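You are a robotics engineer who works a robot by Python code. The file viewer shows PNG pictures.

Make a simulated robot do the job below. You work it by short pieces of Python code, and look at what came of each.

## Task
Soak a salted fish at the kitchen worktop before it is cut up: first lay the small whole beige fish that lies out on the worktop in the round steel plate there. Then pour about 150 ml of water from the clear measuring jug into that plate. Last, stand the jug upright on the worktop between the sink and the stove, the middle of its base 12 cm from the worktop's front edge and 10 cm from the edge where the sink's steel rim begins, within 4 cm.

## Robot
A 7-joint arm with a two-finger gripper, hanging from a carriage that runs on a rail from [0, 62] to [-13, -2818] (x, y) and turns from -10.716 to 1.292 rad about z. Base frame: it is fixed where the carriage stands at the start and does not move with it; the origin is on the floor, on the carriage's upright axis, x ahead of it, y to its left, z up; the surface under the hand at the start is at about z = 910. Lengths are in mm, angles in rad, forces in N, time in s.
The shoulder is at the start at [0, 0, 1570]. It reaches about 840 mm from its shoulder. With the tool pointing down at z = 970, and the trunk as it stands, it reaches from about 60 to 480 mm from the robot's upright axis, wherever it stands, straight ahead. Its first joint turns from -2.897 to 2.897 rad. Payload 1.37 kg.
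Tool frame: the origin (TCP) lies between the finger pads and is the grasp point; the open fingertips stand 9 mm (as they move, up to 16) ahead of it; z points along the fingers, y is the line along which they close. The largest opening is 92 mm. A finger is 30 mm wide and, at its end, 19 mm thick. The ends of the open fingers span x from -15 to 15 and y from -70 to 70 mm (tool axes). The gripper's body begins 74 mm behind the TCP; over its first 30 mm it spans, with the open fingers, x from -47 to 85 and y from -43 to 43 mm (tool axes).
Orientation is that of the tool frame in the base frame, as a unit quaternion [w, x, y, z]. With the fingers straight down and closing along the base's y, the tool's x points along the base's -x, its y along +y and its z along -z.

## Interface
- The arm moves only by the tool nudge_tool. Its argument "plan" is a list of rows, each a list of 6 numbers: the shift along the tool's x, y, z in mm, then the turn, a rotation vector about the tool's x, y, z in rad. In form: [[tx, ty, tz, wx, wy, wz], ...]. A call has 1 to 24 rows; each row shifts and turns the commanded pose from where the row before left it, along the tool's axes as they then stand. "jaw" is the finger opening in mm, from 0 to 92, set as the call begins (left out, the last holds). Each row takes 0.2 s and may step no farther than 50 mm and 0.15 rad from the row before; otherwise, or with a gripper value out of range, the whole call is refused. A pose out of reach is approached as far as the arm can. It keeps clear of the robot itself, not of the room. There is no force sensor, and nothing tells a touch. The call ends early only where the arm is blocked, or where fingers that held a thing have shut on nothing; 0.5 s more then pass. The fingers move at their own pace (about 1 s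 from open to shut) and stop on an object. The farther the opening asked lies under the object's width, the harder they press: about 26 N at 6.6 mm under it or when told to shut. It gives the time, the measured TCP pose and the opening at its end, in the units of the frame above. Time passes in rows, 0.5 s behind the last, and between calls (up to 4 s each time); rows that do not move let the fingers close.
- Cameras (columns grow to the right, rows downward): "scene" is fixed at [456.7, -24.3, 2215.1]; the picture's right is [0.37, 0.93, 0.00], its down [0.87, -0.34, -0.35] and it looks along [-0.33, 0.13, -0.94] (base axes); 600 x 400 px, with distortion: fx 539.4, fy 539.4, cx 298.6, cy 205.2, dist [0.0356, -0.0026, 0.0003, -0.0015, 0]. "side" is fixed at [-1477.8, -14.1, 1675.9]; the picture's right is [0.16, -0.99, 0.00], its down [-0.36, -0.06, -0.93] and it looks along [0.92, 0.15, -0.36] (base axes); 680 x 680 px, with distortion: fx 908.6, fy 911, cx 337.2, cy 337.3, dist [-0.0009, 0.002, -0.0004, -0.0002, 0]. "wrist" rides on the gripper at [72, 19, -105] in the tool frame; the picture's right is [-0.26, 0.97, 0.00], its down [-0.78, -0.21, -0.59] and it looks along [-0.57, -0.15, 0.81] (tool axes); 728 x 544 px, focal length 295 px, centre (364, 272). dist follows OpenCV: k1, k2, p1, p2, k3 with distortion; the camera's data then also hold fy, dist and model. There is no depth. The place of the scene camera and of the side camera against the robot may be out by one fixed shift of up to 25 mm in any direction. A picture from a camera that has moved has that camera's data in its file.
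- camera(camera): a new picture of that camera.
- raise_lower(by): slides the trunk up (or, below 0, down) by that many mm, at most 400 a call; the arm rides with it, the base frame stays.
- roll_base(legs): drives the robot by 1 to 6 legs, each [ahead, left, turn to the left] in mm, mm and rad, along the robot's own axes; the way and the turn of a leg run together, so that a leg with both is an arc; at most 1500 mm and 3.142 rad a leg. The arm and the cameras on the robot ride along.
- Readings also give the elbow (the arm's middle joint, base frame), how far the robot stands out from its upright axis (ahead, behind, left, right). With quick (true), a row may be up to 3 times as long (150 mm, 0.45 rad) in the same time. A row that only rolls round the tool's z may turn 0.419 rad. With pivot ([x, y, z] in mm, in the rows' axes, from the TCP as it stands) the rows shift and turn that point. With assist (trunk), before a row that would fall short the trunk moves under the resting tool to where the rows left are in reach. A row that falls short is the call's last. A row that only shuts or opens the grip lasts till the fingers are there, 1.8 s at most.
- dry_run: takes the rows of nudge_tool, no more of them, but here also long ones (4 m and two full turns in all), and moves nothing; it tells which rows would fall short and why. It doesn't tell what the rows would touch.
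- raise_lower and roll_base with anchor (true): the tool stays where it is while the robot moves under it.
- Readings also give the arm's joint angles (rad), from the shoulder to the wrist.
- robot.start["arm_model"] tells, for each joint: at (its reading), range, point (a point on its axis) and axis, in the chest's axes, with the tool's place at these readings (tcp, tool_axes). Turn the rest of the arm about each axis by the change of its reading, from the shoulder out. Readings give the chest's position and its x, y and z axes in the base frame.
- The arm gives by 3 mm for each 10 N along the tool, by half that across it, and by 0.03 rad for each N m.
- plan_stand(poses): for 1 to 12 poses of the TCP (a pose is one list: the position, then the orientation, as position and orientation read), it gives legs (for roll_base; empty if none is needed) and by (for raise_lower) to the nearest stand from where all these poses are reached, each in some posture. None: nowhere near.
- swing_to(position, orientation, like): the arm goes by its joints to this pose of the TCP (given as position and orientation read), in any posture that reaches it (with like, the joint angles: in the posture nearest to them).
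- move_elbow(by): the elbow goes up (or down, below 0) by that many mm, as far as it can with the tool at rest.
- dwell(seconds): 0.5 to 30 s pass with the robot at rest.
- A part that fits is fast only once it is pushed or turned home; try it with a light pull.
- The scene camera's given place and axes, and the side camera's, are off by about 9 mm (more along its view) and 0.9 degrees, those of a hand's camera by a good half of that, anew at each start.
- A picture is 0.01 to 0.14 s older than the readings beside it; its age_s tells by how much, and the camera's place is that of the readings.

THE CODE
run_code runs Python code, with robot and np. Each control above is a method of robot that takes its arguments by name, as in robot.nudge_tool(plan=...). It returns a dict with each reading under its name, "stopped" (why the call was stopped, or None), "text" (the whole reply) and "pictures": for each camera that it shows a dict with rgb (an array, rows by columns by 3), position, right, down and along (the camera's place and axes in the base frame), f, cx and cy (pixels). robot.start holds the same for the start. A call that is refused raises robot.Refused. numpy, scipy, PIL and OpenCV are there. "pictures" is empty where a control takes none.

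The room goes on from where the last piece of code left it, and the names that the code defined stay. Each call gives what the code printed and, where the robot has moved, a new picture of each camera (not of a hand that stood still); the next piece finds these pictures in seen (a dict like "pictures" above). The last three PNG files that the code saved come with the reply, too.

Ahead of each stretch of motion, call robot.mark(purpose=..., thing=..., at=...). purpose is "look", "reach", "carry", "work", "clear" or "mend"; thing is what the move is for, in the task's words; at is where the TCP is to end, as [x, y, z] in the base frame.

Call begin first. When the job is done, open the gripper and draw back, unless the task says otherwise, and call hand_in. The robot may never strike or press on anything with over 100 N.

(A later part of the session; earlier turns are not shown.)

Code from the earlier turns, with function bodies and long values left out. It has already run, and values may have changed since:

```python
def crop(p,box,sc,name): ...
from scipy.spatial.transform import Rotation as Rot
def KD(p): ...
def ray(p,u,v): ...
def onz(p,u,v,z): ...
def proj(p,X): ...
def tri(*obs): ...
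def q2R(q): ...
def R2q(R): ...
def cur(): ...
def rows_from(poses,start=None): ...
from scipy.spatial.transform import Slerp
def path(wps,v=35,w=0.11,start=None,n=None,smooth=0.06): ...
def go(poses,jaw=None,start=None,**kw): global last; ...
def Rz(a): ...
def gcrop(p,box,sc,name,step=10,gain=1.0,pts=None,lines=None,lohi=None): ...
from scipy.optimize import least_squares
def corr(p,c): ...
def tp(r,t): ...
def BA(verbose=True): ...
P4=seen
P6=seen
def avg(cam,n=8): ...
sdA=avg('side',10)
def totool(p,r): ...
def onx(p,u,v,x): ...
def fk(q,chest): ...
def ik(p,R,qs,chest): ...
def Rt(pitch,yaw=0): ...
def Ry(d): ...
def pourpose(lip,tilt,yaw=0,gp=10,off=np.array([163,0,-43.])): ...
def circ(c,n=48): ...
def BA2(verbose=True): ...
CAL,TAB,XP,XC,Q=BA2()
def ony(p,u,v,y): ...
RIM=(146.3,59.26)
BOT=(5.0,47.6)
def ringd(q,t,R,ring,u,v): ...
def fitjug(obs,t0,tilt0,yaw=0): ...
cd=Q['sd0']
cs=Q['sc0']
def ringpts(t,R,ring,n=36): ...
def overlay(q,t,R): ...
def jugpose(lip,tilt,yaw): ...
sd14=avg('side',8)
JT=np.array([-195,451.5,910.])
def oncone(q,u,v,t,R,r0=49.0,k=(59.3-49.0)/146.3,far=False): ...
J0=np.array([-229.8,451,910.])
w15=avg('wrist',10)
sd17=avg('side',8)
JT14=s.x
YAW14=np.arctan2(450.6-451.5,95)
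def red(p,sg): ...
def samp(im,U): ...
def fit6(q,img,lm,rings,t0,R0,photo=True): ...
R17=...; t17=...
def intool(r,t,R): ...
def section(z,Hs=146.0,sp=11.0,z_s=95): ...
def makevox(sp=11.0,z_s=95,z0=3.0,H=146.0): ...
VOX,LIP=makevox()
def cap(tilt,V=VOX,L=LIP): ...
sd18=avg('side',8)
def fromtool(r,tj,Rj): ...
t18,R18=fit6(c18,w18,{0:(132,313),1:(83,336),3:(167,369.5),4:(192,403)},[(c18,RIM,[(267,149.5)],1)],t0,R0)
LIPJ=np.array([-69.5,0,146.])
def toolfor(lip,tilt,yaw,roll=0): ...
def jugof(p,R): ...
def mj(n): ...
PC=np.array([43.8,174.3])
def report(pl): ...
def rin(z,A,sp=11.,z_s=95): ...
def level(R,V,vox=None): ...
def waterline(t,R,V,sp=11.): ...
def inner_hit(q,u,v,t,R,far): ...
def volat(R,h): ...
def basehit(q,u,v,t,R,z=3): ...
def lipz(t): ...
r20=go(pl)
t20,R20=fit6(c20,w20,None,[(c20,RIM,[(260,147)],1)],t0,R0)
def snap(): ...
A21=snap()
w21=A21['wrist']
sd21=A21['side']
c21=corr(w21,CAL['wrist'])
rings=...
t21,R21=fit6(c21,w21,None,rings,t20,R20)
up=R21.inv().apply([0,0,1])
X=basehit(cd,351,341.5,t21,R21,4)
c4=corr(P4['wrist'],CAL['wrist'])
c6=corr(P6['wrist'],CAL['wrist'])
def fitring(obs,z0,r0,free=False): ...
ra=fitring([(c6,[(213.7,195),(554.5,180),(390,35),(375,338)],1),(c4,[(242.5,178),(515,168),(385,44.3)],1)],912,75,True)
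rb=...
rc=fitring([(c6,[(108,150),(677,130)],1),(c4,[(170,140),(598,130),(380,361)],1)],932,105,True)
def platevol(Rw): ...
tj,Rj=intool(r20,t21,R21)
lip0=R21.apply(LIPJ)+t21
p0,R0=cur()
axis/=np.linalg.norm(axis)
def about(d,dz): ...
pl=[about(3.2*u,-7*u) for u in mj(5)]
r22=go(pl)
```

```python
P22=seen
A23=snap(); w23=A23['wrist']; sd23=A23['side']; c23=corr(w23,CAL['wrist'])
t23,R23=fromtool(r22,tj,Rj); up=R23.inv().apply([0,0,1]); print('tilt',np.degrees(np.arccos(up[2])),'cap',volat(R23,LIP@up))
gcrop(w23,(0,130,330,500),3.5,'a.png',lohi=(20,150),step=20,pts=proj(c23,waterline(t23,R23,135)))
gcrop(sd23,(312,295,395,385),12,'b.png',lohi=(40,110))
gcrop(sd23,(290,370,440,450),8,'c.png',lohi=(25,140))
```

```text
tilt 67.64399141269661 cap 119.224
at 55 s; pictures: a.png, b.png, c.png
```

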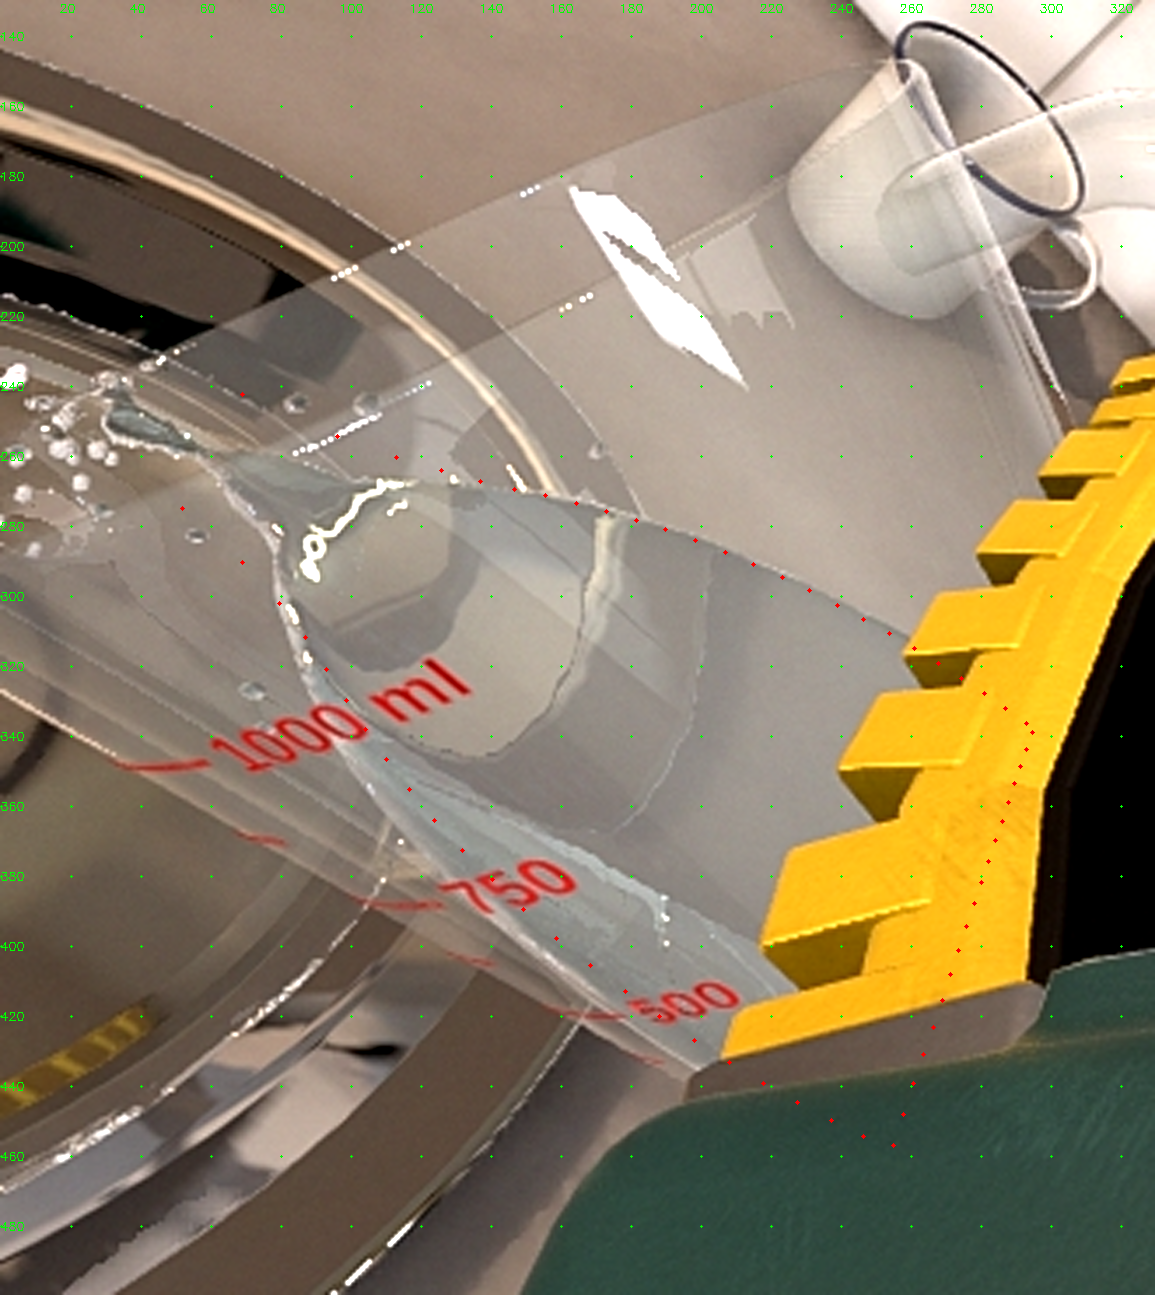

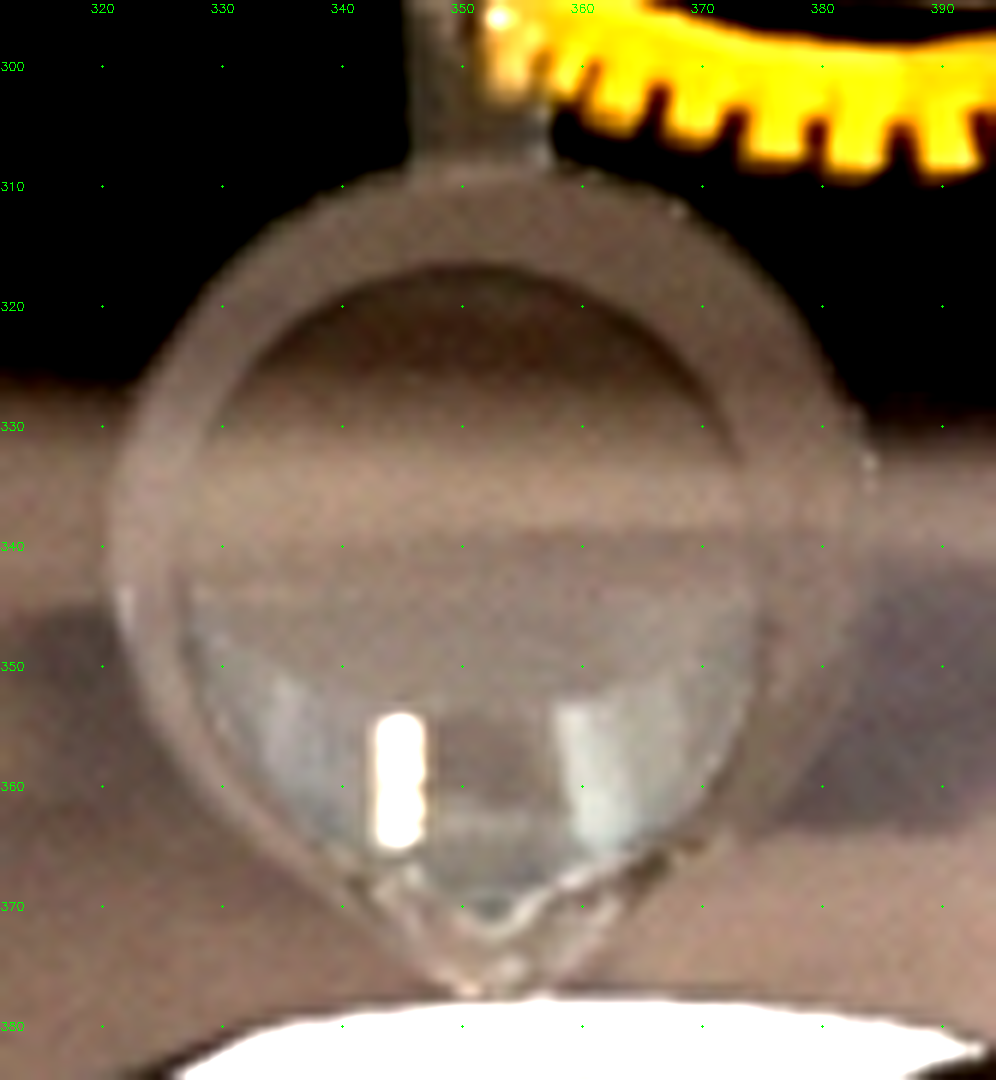

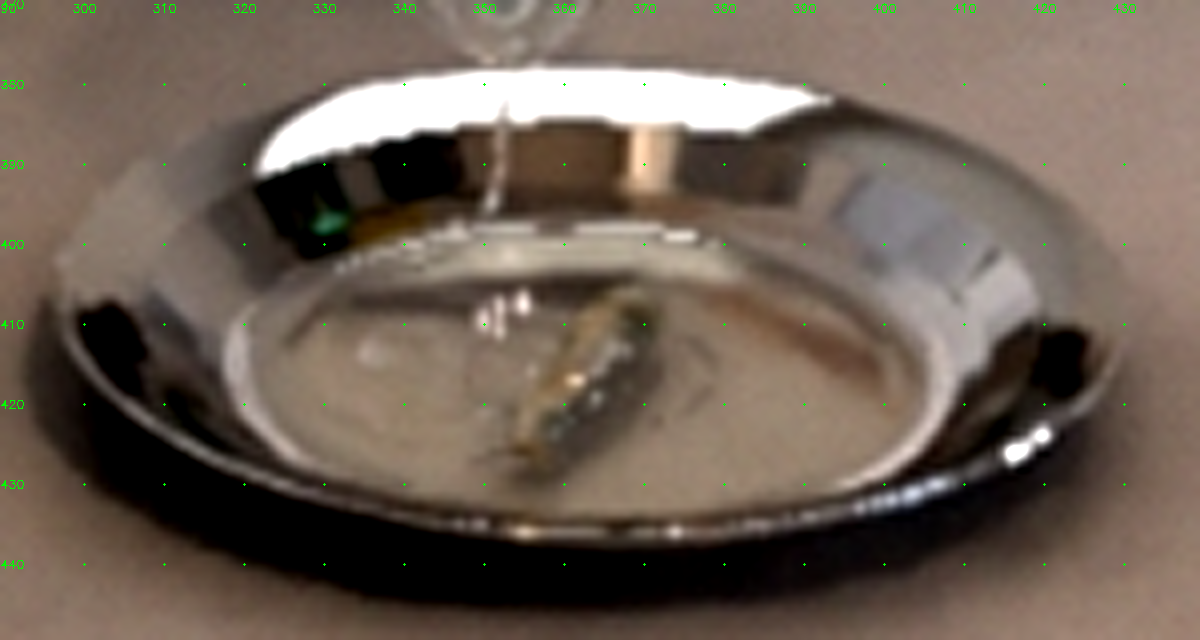

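```python
p0,R0=cur(); lip0=R23.apply(LIPJ)+t23
axis=np.cross([0,0,1],R23.apply([0,0,1])); axis/=np.linalg.norm(axis)
back=[about(-d,lipz(67.6-d)-lipz(67.6)+0.4*d) for d in(1.2,3.6,6.8,10.2,13.6,17,20.4)]
pa,Ra=back[-1]
GOAL=np.array([-274.5,120.5,910.])
def toolfor_base(t,tilt,yaw,roll=0):
    RJ=Rz(np.radians(yaw))*Ry(-tilt)*Rot.from_euler('x',np.radians(roll)); RT=RJ*Rj.inv(); return np.array(t)-RT.apply(tj),RT
pb,Rb=toolfor_base(GOAL+[0,0,20],-1.5,24)
sl=Slerp([0,1],Rot.concatenate([Ra,Rb])); n=17; ss=np.arange(1,n+1)/n
car=[(pa+(pb-pa)*np.array([u,u,0.45*u+0.55*u**3]),sl(1-(1-s)**1.4)) for u,s in zip(mj(n),ss)]
pl=back+car; report(pl)
d=robot.dry_run(plan=rows_from(pl)); print(d['text'])
lows=[]
for p,R in pl:
    t,RJ=jugof(p,R); B=np.r_[ringpts(t,RJ,(0,49)),[RJ.apply([92,0,28])+t]]; m=np.linalg.norm(B[:,:2]-PC,axis=1)<135
    if m.any(): lows.append(B[m,2].min())
print(min(lows))
if 'every row' in d['text'] and min(lows)>950:
    robot.mark(purpose='carry',thing='clear measuring jug',at=(pb-[0,0,20]).tolist())
    r24=go(pl)
```

```text
[ 164.915  206.431 1124.212] [-0.908 -0.405  0.723  1.426  1.35  -0.886  0.726] 0.0 lip [ 51.209 197.023 994.148] tilt 66.4 low 955 
[ 170.195  207.269 1126.214] [-0.895 -0.391  0.728  1.411  1.354 -0.901  0.766] 0.0 lip [  51.209  197.023 1001.028] tilt 64.0 low 956 
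[ 176.914  208.336 1128.418] [-0.878 -0.374  0.733  1.39   1.362 -0.919  0.819] 0.0 lip [  51.209  197.023 1010.077] tilt 60.8 low 957 
[ 183.626  209.402 1130.174] [-0.862 -0.355  0.738  1.368  1.371 -0.938  0.872] 0.0 lip [  51.209  197.023 1019.509] tilt 57.4 low 958 
[ 189.878  210.394 1131.327] [-0.847 -0.336  0.741  1.345  1.381 -0.954  0.924] 0.0 lip [  51.209  197.023 1028.728] tilt 54.0 low 960 
[ 195.645  211.31  1131.876] [-0.834 -0.318  0.743  1.322  1.391 -0.968  0.974] 0.0 lip [  51.209  197.023 1037.704] tilt 50.6 low 961 
[ 200.909  212.146 1131.824] [-0.822 -0.3    0.743  1.298  1.403 -0.981  1.022] 0.0 lip [  51.209  197.023 1046.41 ] tilt 47.2 low 962 962
[ 197.669  211.588 1131.4  ] [-0.82  -0.3    0.752  1.287  1.406 -1.003  1.087] 0.0 lip [  42.901  192.376 1056.484] tilt 43.3 low 964 964
[ 188.057  209.933 1130.14 ] [-0.829 -0.321  0.766  1.291  1.409 -1.013  1.149] 0.0 lip [  29.103  186.847 1065.837] tilt 39.4 low 966 966
[ 172.401  207.238 1128.069] [-0.85  -0.36   0.782  1.308  1.412 -1.011  1.209] 0.0 lip [  10.106  180.506 1074.404] tilt 35.7 low 968 968
[ 151.235  203.594 1125.191] [-0.884 -0.415  0.799  1.337  1.414 -0.995  1.265] 0.0 lip [ -13.597  173.455 1082.105] tilt 32.0 low 969 969
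[ 125.279  199.126 1121.454] [-0.931 -0.481  0.815  1.373  1.419 -0.964  1.315] 0.0 lip [ -41.333  165.823 1088.81 ] tilt 28.5 low 970 970
[  95.418  193.985 1116.729] [-0.992 -0.552  0.828  1.411  1.426 -0.917  1.356] 0.0 lip [ -72.274  157.768 1094.316] tilt 25.0 low 971 971
[  62.667  188.346 1110.826] [-1.069 -0.621  0.835  1.445  1.44  -0.853  1.387] 0.0 lip [-105.462  149.465 1098.363] tilt 21.7 low 970 970
[  28.142  182.403 1103.535] [-1.161 -0.681  0.836  1.471  1.464 -0.773  1.404] 0.0 lip [-139.848  141.105 1100.677] tilt 18.6 low 969 969
[  -6.98   176.356 1094.717] [-1.266 -0.725  0.828  1.485  1.503 -0.68   1.406] 0.0 lip [-174.326  132.886 1101.058] tilt 15.5 low 966 976
[ -41.505  170.412 1084.397] [-1.377 -0.747  0.808  1.487  1.563 -0.581  1.386] 0.0 lip [-207.774  125.008 1099.473] tilt 12.6 low 961 979
[ -74.256  164.774 1072.843] [-1.484 -0.742  0.77   1.48   1.649 -0.488  1.342] 0.0 lip [-239.097  117.666 1096.133] tilt 9.9 low 956 
[-104.117  159.633 1060.611] [-1.578 -0.708  0.708  1.473  1.765 -0.413  1.268] 0.0 lip [-267.265  111.043 1091.535] tilt 7.3 low 949 
[-130.073  155.165 1048.522] [-1.652 -0.651  0.624  1.467  1.906 -0.362  1.167] 0.0 lip [-291.353  105.307 1086.435] tilt 5.0 low 943 
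[-151.239  151.521 1037.577] [-1.704 -0.586  0.534  1.459  2.057 -0.34   1.051] 0.0 lip [-310.582  100.6   1081.751] tilt 2.8 low 937 
[-166.895  148.825 1028.813] [-1.738 -0.527  0.457  1.443  2.193 -0.338  0.946] 0.0 lip [-324.355   97.042 1078.404] tilt 1.0 low 933 
[-176.507  147.171 1023.138] [-1.757 -0.487  0.409  1.426  2.284 -0.347  0.88 ] 0.0 lip [-332.307   94.733 1077.092] tilt 0.6 low 930 
[-179.747  146.613 1021.173] [-1.762 -0.473  0.394  1.417  2.313 -0.355  0.865] 0.0 lip [-334.478   93.796 1077.769] tilt 1.5 low 929 
every row is in reach
962.3359690389251
time: 64.7
position: [-180.6, 146.5, 1021.3]
orientation: [0.613, -0.391, -0.586, -0.357]
grip_width: 0.0
joint angles: [-1.765, -0.468, 0.38, 1.438, 2.279, -0.344, 0.895]
elbow: [9.3, -306.7, 1164.0]
joints allow a turn about the tool's z of: [2.269, -4.014]
trunk travel left (down, up): [-499.0, 161.0]
robot x, y, heading: [1.1, -254.4, 0.004]
stands out: [290.0, 203.0, 428.0, 143.0]
chest position: [-1.4, -258.9, 1460.0]
chest axes: [[1.0, 0.0032, 0.0001], [-0.0032, 1.0, -0.0001], [-0.0001, 0.0001, 1.0]]
at 65 s; pictures: scene, wrist, side
```

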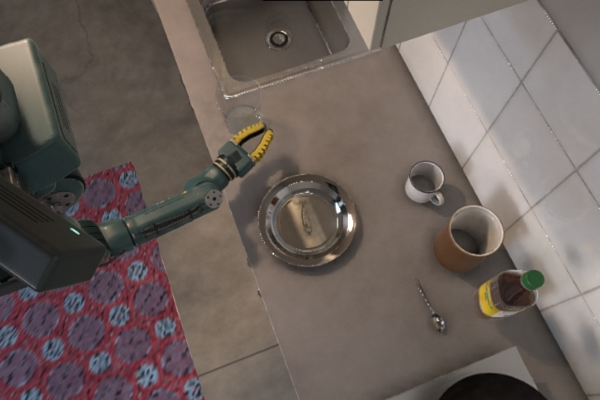

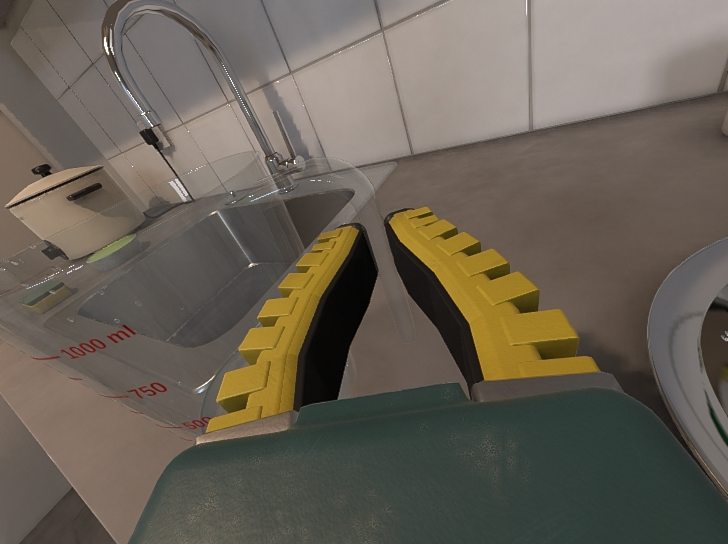

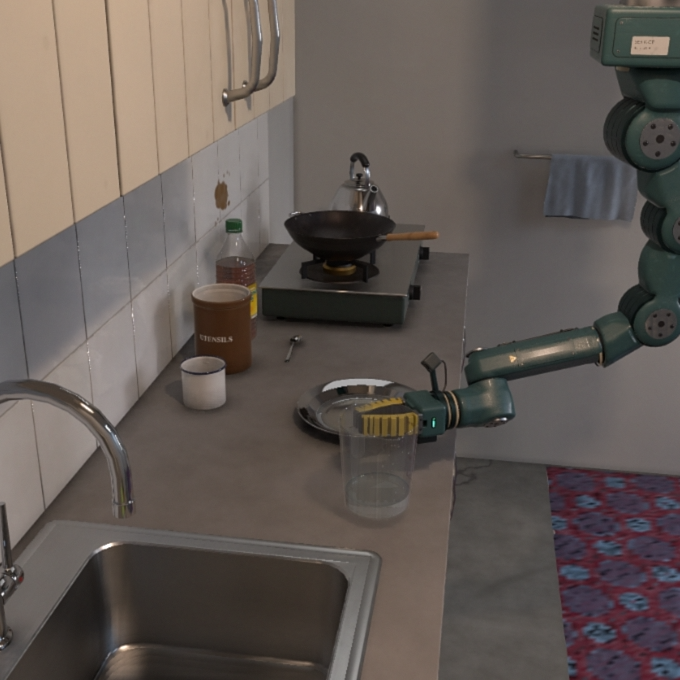

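```python
P24=seen
w24=avg('wrist',6); sd24=avg('side',8); sc24=avg('scene',6); c24=corr(w24,CAL['wrist'])
t0,R0=fromtool(r24,tj,Rj)
t24,R24=fit6(c24,w24,{0:(125,326),1:(59,357.5),3:(159,387.5)},[(c24,RIM,[(259,151)],1)],t0,R0)
gcrop(sd24,(325,390,435,530),8,'a.png',lohi=(45,140))
gcrop(sd24,(325,390,435,530),8,'b.png',lohi=(45,140),pts=np.r_[overlay(cd,t24,R24)[:74],proj(cd,waterline(t24,R24,135))[::3]])
gcrop(sc24,(190,50,300,170),9,'c.png',lohi=(60,170),pts=overlay(cs,t24,R24)[:74:2])
```

```text
wrist noise 4.253729 None
side noise 0.7170784 None
scene noise 0.71731496 None
t [-270.76   115.681  929.348] yaw,tilt,roll [26.343 -0.054 -0.077] cost 28.004795824927534 sd [0.757 0.351 0.568 0.375 0.751 0.759]
at 65 s; pictures: a.png, b.png, c.png
```

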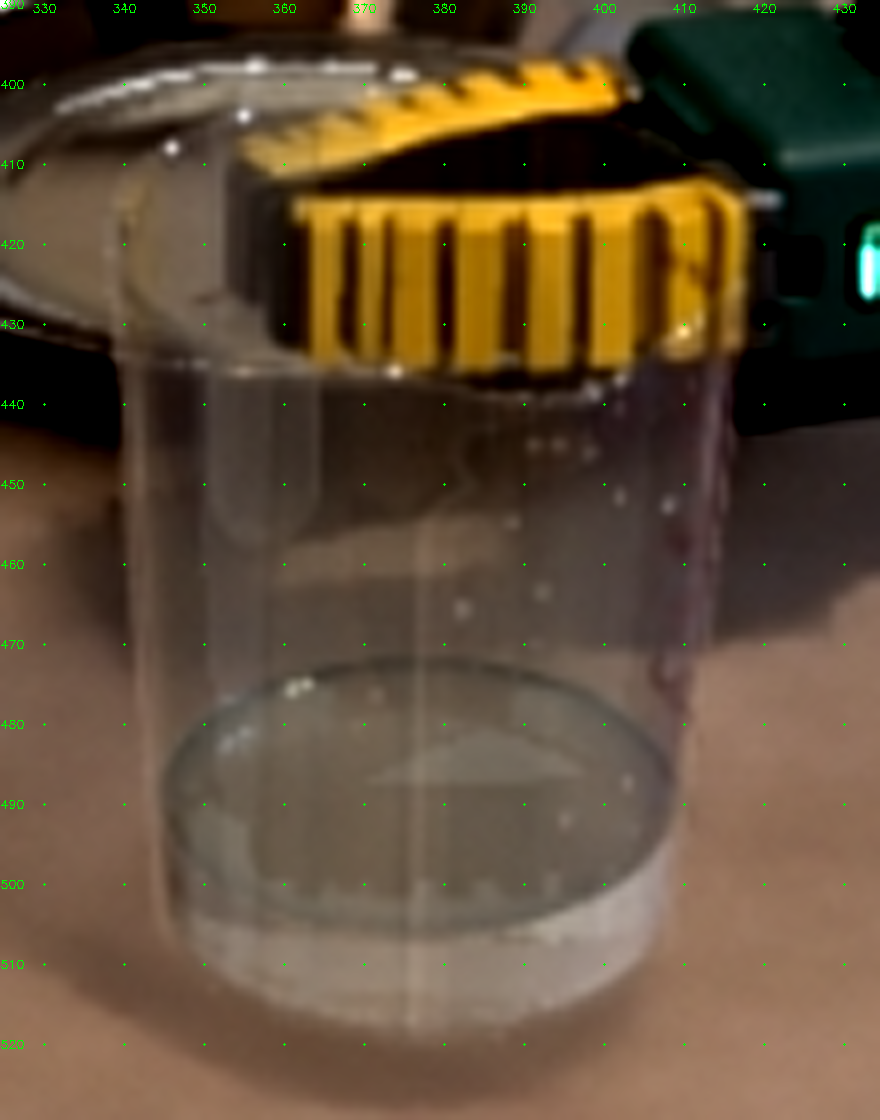

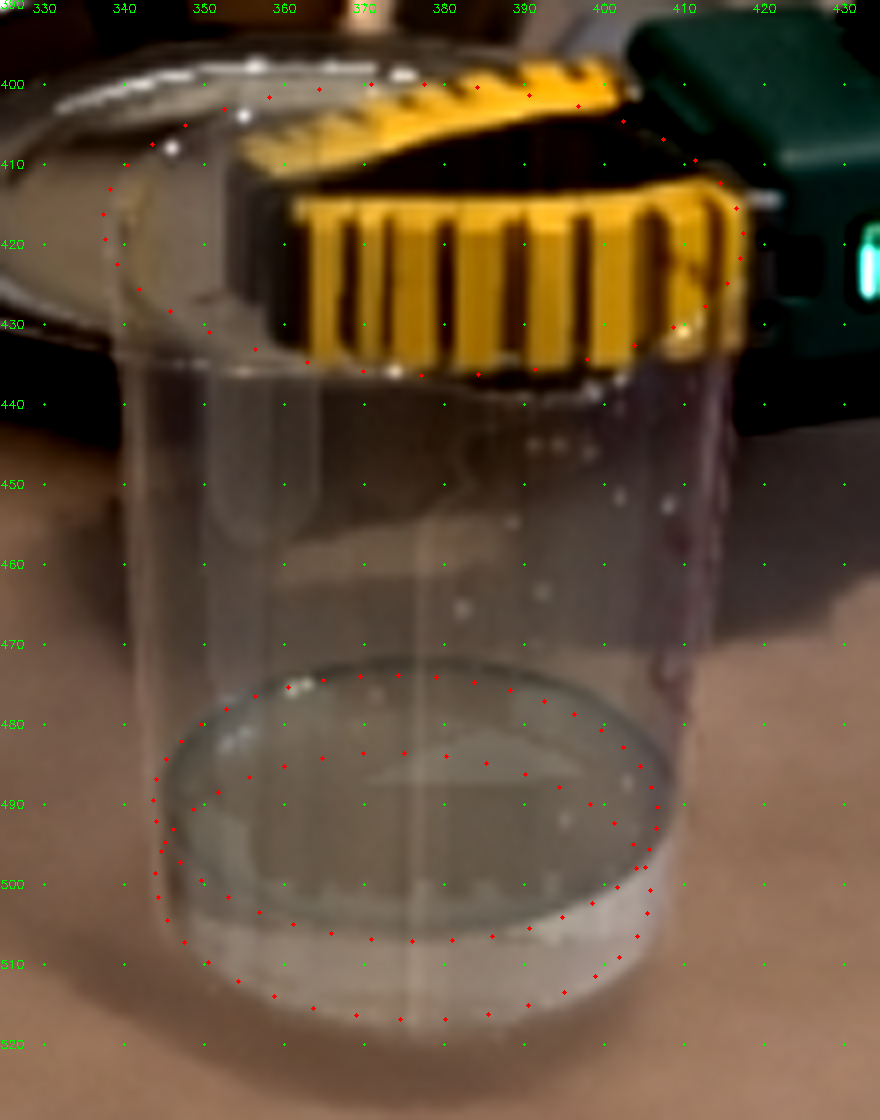

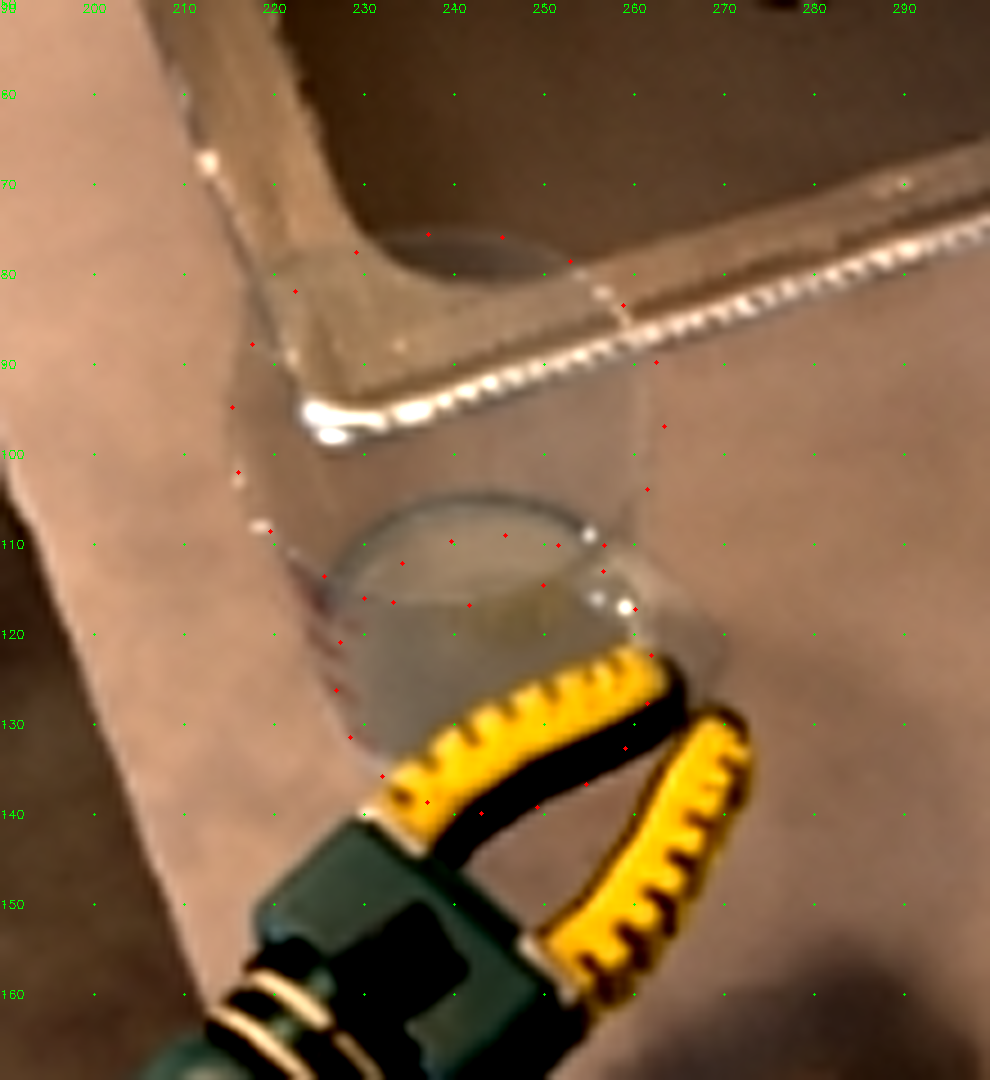

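```python
sd24=avg('side',16)
def prof(p,u0,u1,v0,v1): 
    a=p['rgb'][v0:v1,u0:u1].mean(1); return [(v0+i,round(float(x.mean()),1),round(float(x[0]-x[2]),1)) for i,x in enumerate(a)]
print('24',prof(sd24,370,374,467,476),prof(sd24,370,374,502,523),sep='\n')
print('24b',prof(sd24,379,383,467,476),prof(sd24,379,383,502,523),sep='\n')
print('A',prof(sdA,175,180,439,448),prof(sdA,166,170,469,498),sep='\n')
print('14',prof(sd14,183,188,429,438),prof(sd14,174,178,458,487),sep='\n')
def vext(t,R,ring):
    U=proj(cd,ringpts(t,R,ring,360)); return U[:,1].min().round(2),U[:,1].max().round(2),U[:,0].min().round(2),U[:,0].max().round(2)
for nm,t,R in(('A',J0,Rz(0)),('14',JT,Rz(0)),('24',t24,R24)):
    print(nm,'bot',vext(t,R,BOT),'rim',vext(t,R,RIM),[(z,vext(t,R,(z,46.8+.078*z))) for z in((41.6,) if nm!='24' else (22,25))])
print([(z,(VOX[:,2]<z).sum()/1e3) for z in(21,22,23,24,25,26,41,42)])
```

```text
side noise 0.75679356 None
24
[(467, 69.7, 9.5), (468, 70.7, 9.4), (469, 70.8, 9.3), (470, 71.2, 9.4), (471, 71.9, 9.2), (472, 68.1, 8.4), (473, 67.2, 8.4), (474, 71.3, 9.2), (475, 74.1, 10.4)]
[(502, 83.9, 11.4), (503, 85.5, 10.7), (504, 84.3, 10.1), (505, 82.3, 10.4), (506, 84.0, 11.8), (507, 88.7, 13.0), (508, 93.1, 13.4), (509, 93.8, 13.3), (510, 93.9, 13.3), (511, 94.4, 13.3), (512, 94.6, 13.8), (513, 94.3, 14.2), (514, 91.2, 15.1), (515, 91.0, 15.6), (516, 92.3, 15.7), (517, 90.7, 15.8), (518, 84.2, 16.3), (519, 80.2, 17.0), (520, 77.0, 17.4), (521, 75.2, 17.5), (522, 74.6, 17.4)]
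24b
[(467, 74.0, 10.0), (468, 72.6, 10.1), (469, 72.4, 10.4), (470, 73.1, 10.7), (471, 73.5, 10.3), (472, 69.0, 9.4), (473, 69.3, 9.1), (474, 73.5, 9.8), (475, 74.9, 10.6)]
[(502, 81.6, 9.8), (503, 84.0, 9.1), (504, 83.3, 8.9), (505, 81.1, 9.2), (506, 82.3, 10.5), (507, 87.2, 12.0), (508, 92.4, 12.6), (509, 93.6, 12.3), (510, 93.6, 12.3), (511, 93.9, 12.5), (512, 94.1, 12.7), (513, 93.8, 13.1), (514, 92.9, 13.7), (515, 90.7, 14.1), (516, 90.4, 14.1), (517, 89.0, 14.3), (518, 85.7, 15.1), (519, 82.6, 16.2), (520, 79.4, 16.7), (521, 76.8, 16.9), (522, 75.9, 16.6)]
A
[(439, 79.4, 12.0), (440, 79.4, 11.7), (441, 79.0, 11.2), (442, 78.1, 10.2), (443, 73.2, 8.5), (444, 67.3, 7.2), (445, 71.4, 6.9), (446, 72.7, 7.2), (447, 72.5, 7.5)]
[(469, 74.7, 9.3), (470, 74.7, 9.3), (471, 74.3, 8.9), (472, 72.6, 8.1), (473, 76.9, 7.1), (474, 103.5, 6.3), (475, 107.7, 5.9), (476, 106.8, 5.8), (477, 106.7, 5.9), (478, 106.5, 6.1), (479, 106.8, 5.9), (480, 107.1, 5.9), (481, 107.1, 6.1), (482, 107.0, 6.1), (483, 107.2, 6.1), (484, 107.9, 6.1), (485, 108.0, 6.2), (486, 107.8, 6.3), (487, 107.1, 6.3), (488, 106.6, 6.0), (489, 106.8, 5.9), (490, 107.2, 5.9), (491, 107.4, 6.2), (492, 103.2, 7.9), (493, 86.8, 10.7), (494, 77.6, 13.3), (495, 76.6, 14.8), (496, 79.4, 15.4), (497, 80.5, 16.3)]
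14
[(429, 79.0, 13.3), (430, 76.7, 12.8), (431, 74.9, 12.0), (432, 75.1, 11.1), (433, 74.2, 9.9), (434, 68.0, 8.5), (435, 69.5, 7.8), (436, 73.5, 8.1), (437, 75.1, 8.3)]
[(458, 75.9, 10.4), (459, 76.1, 10.0), (460, 76.1, 9.8), (461, 75.3, 9.5), (462, 76.0, 8.9), (463, 92.2, 8.6), (464, 108.4, 8.0), (465, 111.1, 7.7), (466, 110.7, 7.5), (467, 111.3, 7.4), (468, 111.4, 7.2), (469, 111.7, 7.3), (470, 111.6, 7.6), (471, 111.4, 7.5), (472, 111.3, 7.3), (473, 110.7, 7.6), (474, 110.5, 7.7), (475, 111.0, 7.4), (476, 111.6, 7.7), (477, 111.2, 7.7), (478, 110.8, 8.1), (479, 109.7, 8.2), (480, 109.8, 8.6), (481, 108.3, 9.9), (482, 93.0, 11.8), (483, 76.4, 14.2), (484, 75.8, 15.9), (485, 78.3, 17.1), (486, 80.7, 17.7)]
A bot (np.float64(462.78), np.float64(492.79), np.float64(145.0), np.float64(203.86)) rim (np.float64(383.71), np.float64(416.52), np.float64(131.41), np.float64(207.46)) [(41.6, (np.float64(442.89), np.float64(473.5), np.float64(141.94), np.float64(204.41)))]
14 bot (np.float64(452.79), np.float64(481.55), np.float64(152.03), np.float64(209.59)) rim (np.float64(375.1), np.float64(406.49), np.float64(139.0), np.float64(213.31)) [(41.6, (np.float64(433.23), np.float64(462.56), np.float64(149.1), np.float64(210.18)))]
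24 bot (np.float64(483.62), np.float64(516.99), np.float64(343.97), np.float64(405.83)) rim (np.float64(399.99), np.float64(436.46), np.float64(337.38), np.float64(417.44)) [(22, (np.float64(473.98), np.float64(507.53), np.float64(343.52), np.float64(406.86))), (25, (np.float64(472.25), np.float64(505.87), np.float64(343.4), np.float64(407.09)))]
[(21, np.float64(127.28)), (22, np.float64(134.576)), (23, np.float64(141.904)), (24, np.float64(149.232)), (25, np.float64(156.584)), (26, np.float64(163.952)), (41, np.float64(277.648)), (42, np.float64(285.428))]
at 65 s; pictures: none, as the robot has not moved
```

```python
print('18',prof(sd18,346,352,430,440),prof(sd18,346,352,461,491),sep='\n')
W=proj(cd,waterline(t18,R18,285)); print('18 model',W[:,1].min(),W[:,1].max(),vext(t18,R18,BOT))
print('17',prof(sd17,199,205,417,426),prof(sd17,181,186,446,456),prof(sd17,186,192,464,476),sep='\n')
W=proj(cd,waterline(t17,R17,285)); print('17 model',W[:,1].min(),W[:,1].max(),vext(t17,R17,BOT))
gcrop(w24,(110,340,260,450),8,'a.png',lohi=(40,130),pts=np.r_[proj(c24,waterline(t24,R24,135)),proj(c24,waterline(t24,R24,165))])
gcrop(w15,(130,260,280,400),8,'b.png',lohi=(40,130),pts=proj(corr(w15,CAL['wrist']),waterline(JT14,Rz(YAW14),285)))
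gcrop(sc24,(250,165,365,275),10,'c.png',lohi=(20,170))
print('rim w23',fitring([(c23,[(0,143),(50,162),(100,188),(160,244),(165,424),(140,456),(104,497)],1)],937,125,True))
print('water23',fitring([(c23,[(0,213.5),(30,223.5),(0,471),(40,447),(80,415),(100,393),(114,370)],1),(cd,[(317.3,414),(409,416),(362,396)],.5)],917,84,True))
```

```text
18
[(430, 78.4, 18.3), (431, 78.0, 17.6), (432, 75.5, 16.1), (433, 64.3, 13.9), (434, 59.1, 10.8), (435, 64.4, 9.0), (436, 71.0, 8.1), (437, 77.5, 8.4), (438, 80.0, 8.9), (439, 80.0, 9.1)]
[(461, 77.2, 9.9), (462, 77.2, 9.9), (463, 76.8, 9.5), (464, 75.1, 9.3), (465, 76.3, 9.3), (466, 91.2, 9.6), (467, 95.3, 10.1), (468, 95.7, 10.5), (469, 95.2, 10.7), (470, 95.5, 10.8), (471, 95.5, 10.8), (472, 95.3, 10.7), (473, 95.5, 10.9), (474, 95.7, 11.2), (475, 95.6, 11.2), (476, 95.5, 11.2), (477, 95.5, 11.2), (478, 95.5, 11.4), (479, 95.4, 11.4), (480, 94.0, 11.9), (481, 90.9, 12.2), (482, 90.2, 12.2), (483, 90.8, 12.1), (484, 90.5, 12.4), (485, 83.6, 12.9), (486, 72.4, 13.7), (487, 70.9, 14.1), (488, 70.8, 14.2), (489, 72.2, 14.2), (490, 73.0, 14.4)]
18 model 433.1400457773318 463.3321405464976 (np.float64(450.87), np.float64(483.82), np.float64(316.85), np.float64(375.16))
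17
[(417, 67.4, 9.4), (418, 73.7, 10.4), (419, 79.1, 11.3), (420, 81.1, 11.5), (421, 79.8, 10.6), (422, 73.8, 9.1), (423, 76.2, 7.7), (424, 81.8, 7.7), (425, 82.6, 8.2)]
[(446, 76.8, 9.7), (447, 76.7, 9.8), (448, 76.4, 9.4), (449, 75.6, 9.2), (450, 79.0, 9.3), (451, 83.5, 9.6), (452, 97.7, 9.3), (453, 100.4, 8.6), (454, 100.1, 7.7), (455, 99.8, 7.4)]
[(464, 104.5, 7.2), (465, 104.4, 7.4), (466, 103.9, 7.6), (467, 102.5, 8.0), (468, 96.8, 8.8), (469, 93.8, 9.9), (470, 91.7, 11.0), (471, 81.3, 12.1), (472, 73.3, 12.8), (473, 69.3, 12.9), (474, 67.2, 12.7), (475, 67.4, 12.5)]
17 model 421.14479494473073 449.8013637966783 (np.float64(438.51), np.float64(470.0), np.float64(166.18), np.float64(223.39))
code43:17: RuntimeWarning: divide by zero encountered in scalar divide
  x=(h-3*up[2]-y*up[1])/up[0]
rim w23 (array([935.345, 127.371,  -0.695,  -0.696]), np.float64(1.1845457931007324))
water23 (array([915.256,  85.001,   0.215,  -0.447]), np.float64(0.9727456215012026))
at 65 s; pictures: a.png, b.png, c.png
```

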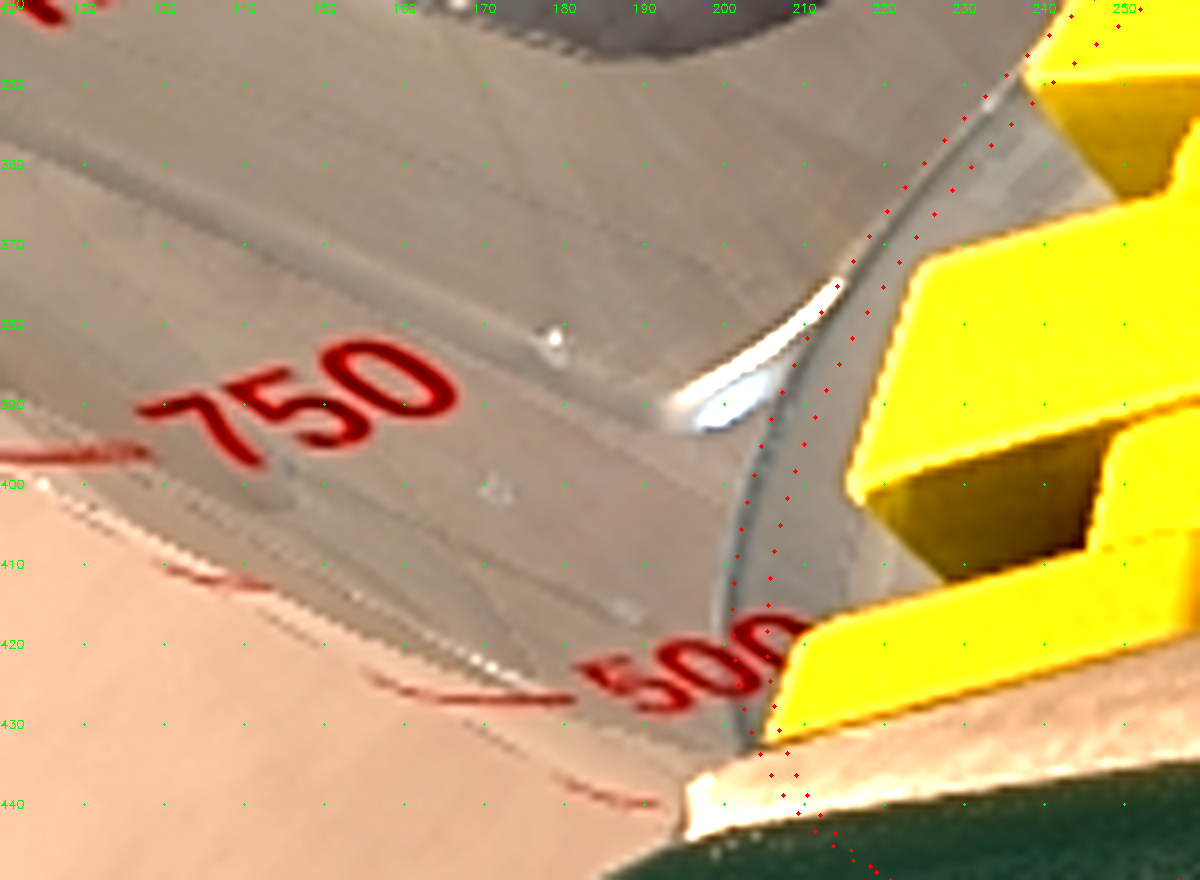

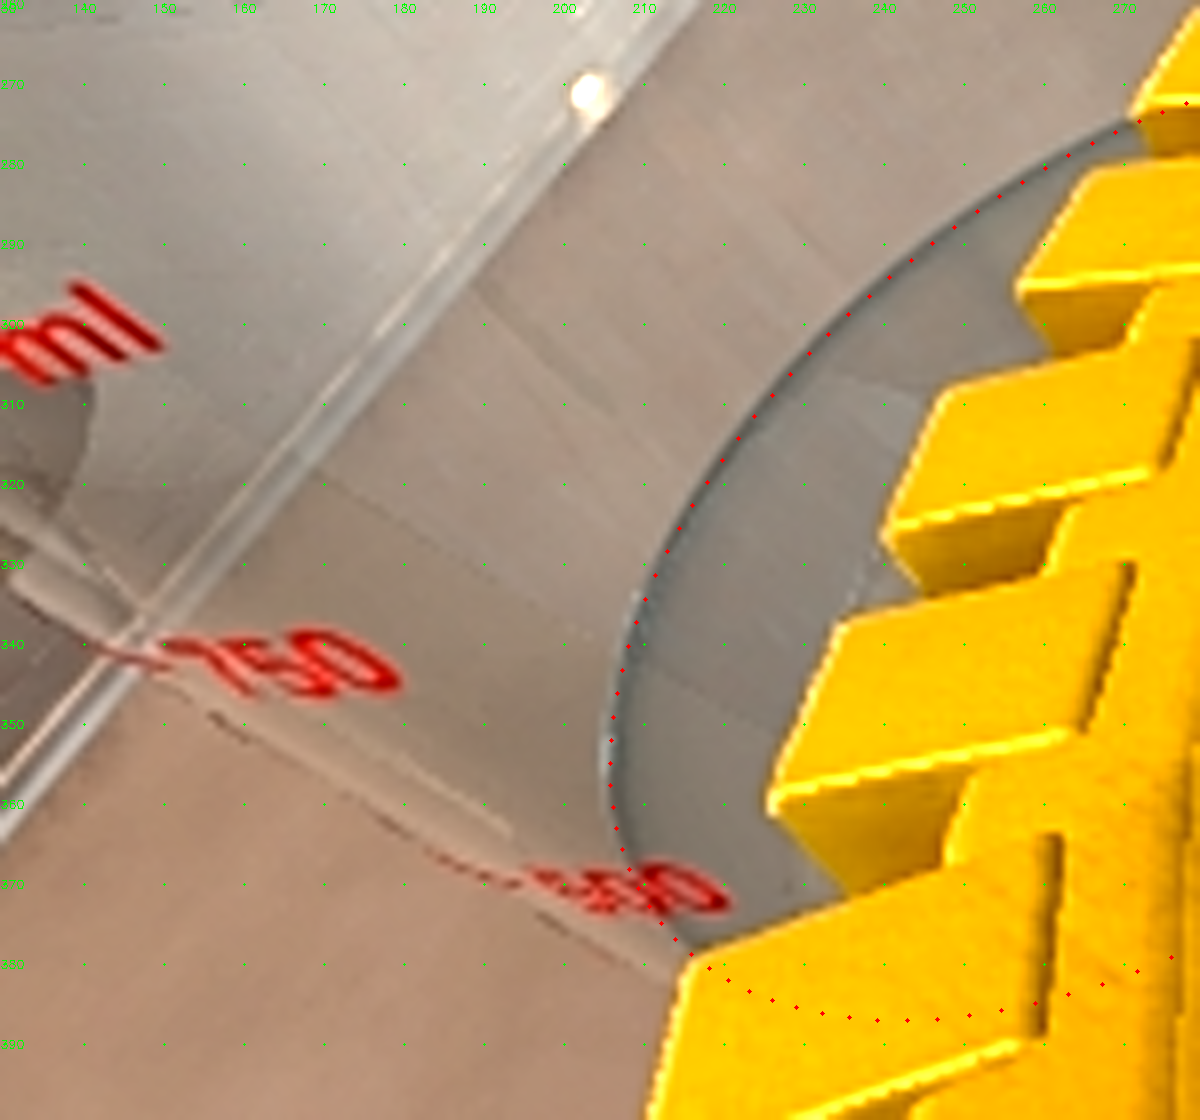

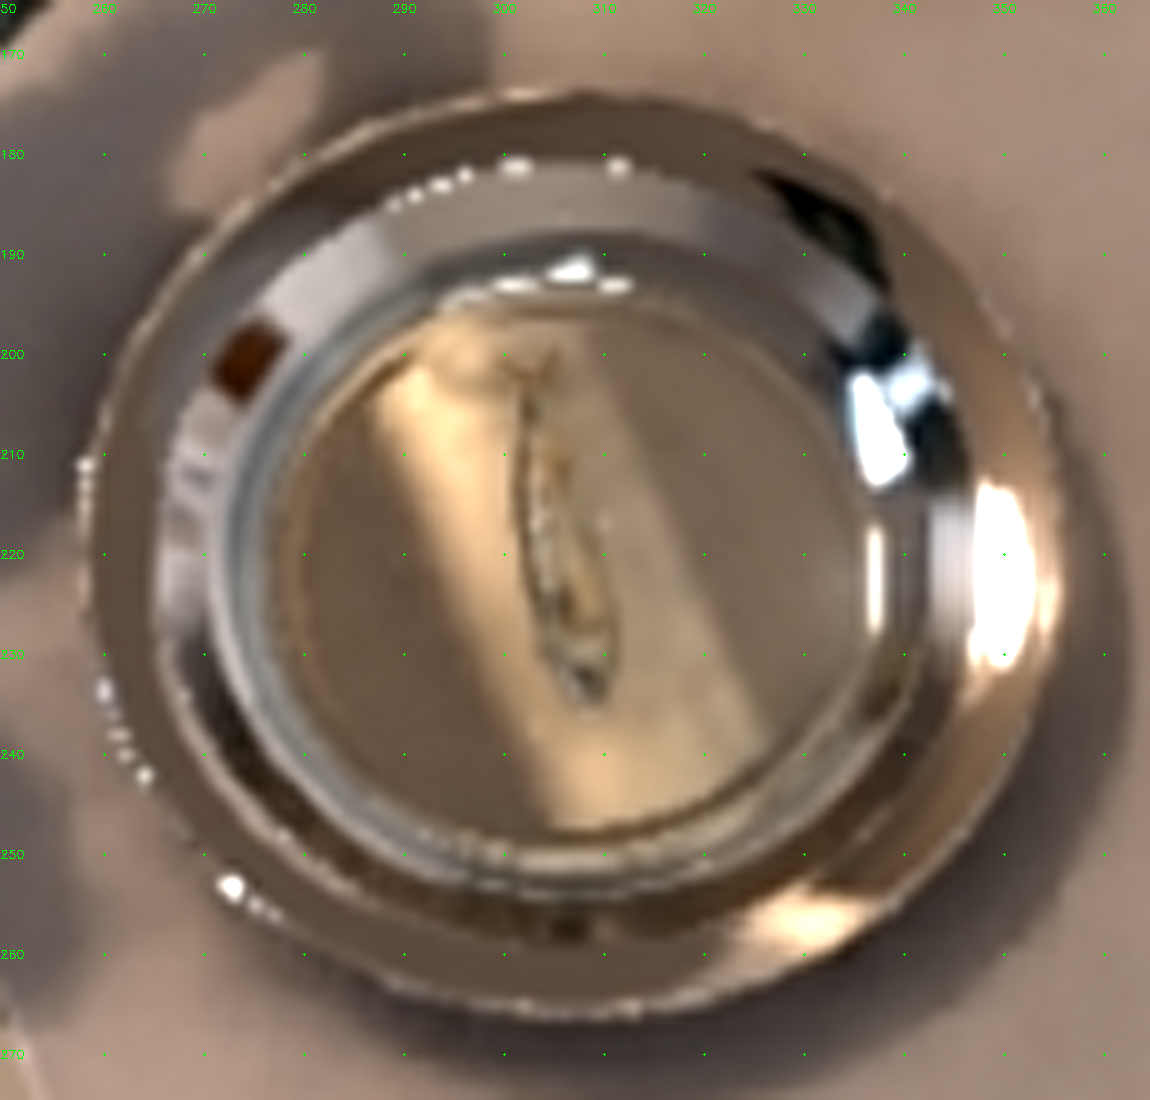

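```python
p22,R22=np.array(r22['position']),q2R(r22['orientation'])
lip22=R23.apply(LIPJ)+t23
def about22(d,extra=0):
    Rr=Rot.from_rotvec(axis*np.radians(d)); return lip22+[0,0,lipz(67.6+d)-lipz(67.6)+extra]+Rr.apply(p22-lip22),Rr*R22
pa,Ra=cur(); pb,Rb=about22(-6,2)
sl=Slerp([0,1],Rot.concatenate([Ra,Rb])); n=21; ss=np.arange(1,n+1)/n
ease=lambda s:(1-np.cos(np.pi*np.clip(s,0,1)))/2
pl=[(pa+(pb-pa)*np.array([ease(s/0.86),ease(s/0.86),1-(1-ease(s/0.86))**2.8]),sl(ease(s))) for s in ss]
report(pl)
d=robot.dry_run(plan=rows_from(pl)); print(d['text'])
lows=[]
for p,R in pl:
    t,RJ=jugof(p,R); B=np.r_[ringpts(t,RJ,(0,49)),[RJ.apply([92,0,28])+t]]; m=np.linalg.norm(B[:,:2]-PC,axis=1)<135
    if m.any(): lows.append(B[m,2].min())
print(min(lows))
if 'every row' in d['text'] and min(lows)>950:
    robot.mark(purpose='mend',thing='pour water from the jug into the plate',at=pb.tolist())
    r25=go(pl)
```

```text
[-177.915  146.965 1023.529] [-1.763 -0.483  0.397  1.445  2.251 -0.339  0.919] 0.0 lip [-333.112   93.595 1078.301] tilt 1.0 low 930 
[-169.94   148.345 1029.971] [-1.749 -0.525  0.452  1.457  2.164 -0.331  0.99 ] 0.0 lip [-326.253   95.233 1081.737] tilt 0.5 low 935 
[-156.916  150.598 1039.929] [-1.724 -0.589  0.54   1.467  2.035 -0.328  1.091] 0.0 lip [-314.944   97.951 1086.723] tilt 2.0 low 941 
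[-139.236  153.657 1052.365] [-1.686 -0.665  0.646  1.47   1.888 -0.339  1.2  ] 0.0 lip [-299.374  101.727 1092.285] tilt 4.3 low 948 
[-117.434  157.429 1066.059] [-1.633 -0.735  0.746  1.474  1.744 -0.371  1.295] 0.0 lip [-279.811  106.522 1097.31 ] tilt 7.2 low 955 
[ -92.168  161.801 1079.786] [-1.562 -0.785  0.822  1.484  1.619 -0.424  1.363] 0.0 lip [-256.614  112.276 1100.74 ] tilt 10.7 low 961 
[ -64.201  166.64  1092.483] [-1.476 -0.81   0.87   1.499  1.52  -0.496  1.399] 0.0 lip [-230.242  118.901 1101.74 ] tilt 14.6 low 965 989
[ -34.376  171.801 1103.377] [-1.381 -0.808  0.895  1.51   1.45  -0.578  1.403] 0.0 lip [-201.256  126.274 1099.831] tilt 18.8 low 968 986
[  -3.594  177.127 1112.042] [-1.285 -0.782  0.904  1.514  1.404 -0.661  1.38 ] 0.0 lip [-170.333  134.234 1094.942] tilt 23.3 low 969 973
[  27.216  182.458 1118.402] [-1.195 -0.739  0.902  1.505  1.377 -0.738  1.337] 0.0 lip [-138.262  142.585 1087.394] tilt 27.9 low 968 968
[  57.124  187.633 1122.671] [-1.114 -0.683  0.892  1.486  1.362 -0.804  1.279] 0.0 lip [-105.932  151.099 1077.815] tilt 32.6 low 966 966
[  85.228  192.495 1125.252] [-1.045 -0.622  0.876  1.46   1.356 -0.856  1.213] 0.0 lip [ -74.318  159.521 1067.011] tilt 37.3 low 963 963
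[ 110.678  196.899 1126.624] [-0.989 -0.56   0.856  1.431  1.356 -0.894  1.142] 0.0 lip [ -44.443  167.586 1055.825] tilt 41.8 low 961 961
[ 132.708  200.711 1127.239] [-0.945 -0.502  0.835  1.402  1.358 -0.92   1.07 ] 0.0 lip [ -17.338  175.027 1045.014] tilt 46.0 low 958 958
[ 150.651  203.815 1127.457] [-0.912 -0.453  0.814  1.378  1.362 -0.936  1.001] 0.0 lip [   6.006  181.594 1035.162] tilt 49.9 low 957 957
[ 163.967  206.119 1127.51 ] [-0.89  -0.417  0.796  1.361  1.366 -0.943  0.94 ] 0.0 lip [  24.69   187.063 1026.648] tilt 53.3 low 956 956
[ 172.253  207.553 1127.517] [-0.878 -0.395  0.782  1.353  1.368 -0.941  0.887] 0.0 lip [  37.953  191.249 1019.665] tilt 56.2 low 955 955
[ 175.26   208.073 1127.517] [-0.876 -0.389  0.774  1.355  1.369 -0.933  0.847] 0.0 lip [  45.214  194.01  1014.271] tilt 58.5 low 956 
[ 175.27   208.075 1127.517] [-0.879 -0.392  0.769  1.362  1.368 -0.923  0.818] 0.0 lip [  48.476  195.667 1010.454] tilt 60.3 low 956 
[ 175.27   208.075 1127.517] [-0.881 -0.393  0.767  1.367  1.367 -0.916  0.8  ] 0.0 lip [  50.515  196.681 1008.182] tilt 61.3 low 956 
[ 175.27   208.075 1127.517] [-0.881 -0.394  0.766  1.368  1.367 -0.914  0.794] 0.0 lip [  51.209  197.023 1007.429] tilt 61.6 low 956 
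every row is in reach
955.4747054459895
time: 69.3
position: [175.9, 205.7, 1126.6]
orientation: [-0.25, 0.125, 0.717, 0.639]
grip_width: 0.0
joint angles: [-0.876, -0.377, 0.728, 1.396, 1.36, -0.918, 0.812]
elbow: [17.1, -237.5, 1182.7]
joints allow a turn about the tool's z of: [2.443, -3.84]
trunk travel left (down, up): [-499.0, 161.0]
robot x, y, heading: [1.1, -254.4, 0.004]
stands out: [290.0, 115.0, 485.0, 124.0]
chest position: [-1.5, -258.9, 1460.0]
chest axes: [[1.0, 0.0032, 0.0], [-0.0032, 1.0, -0.0001], [0.0, 0.0001, 1.0]]
at 69 s; pictures: scene, wrist, side
```

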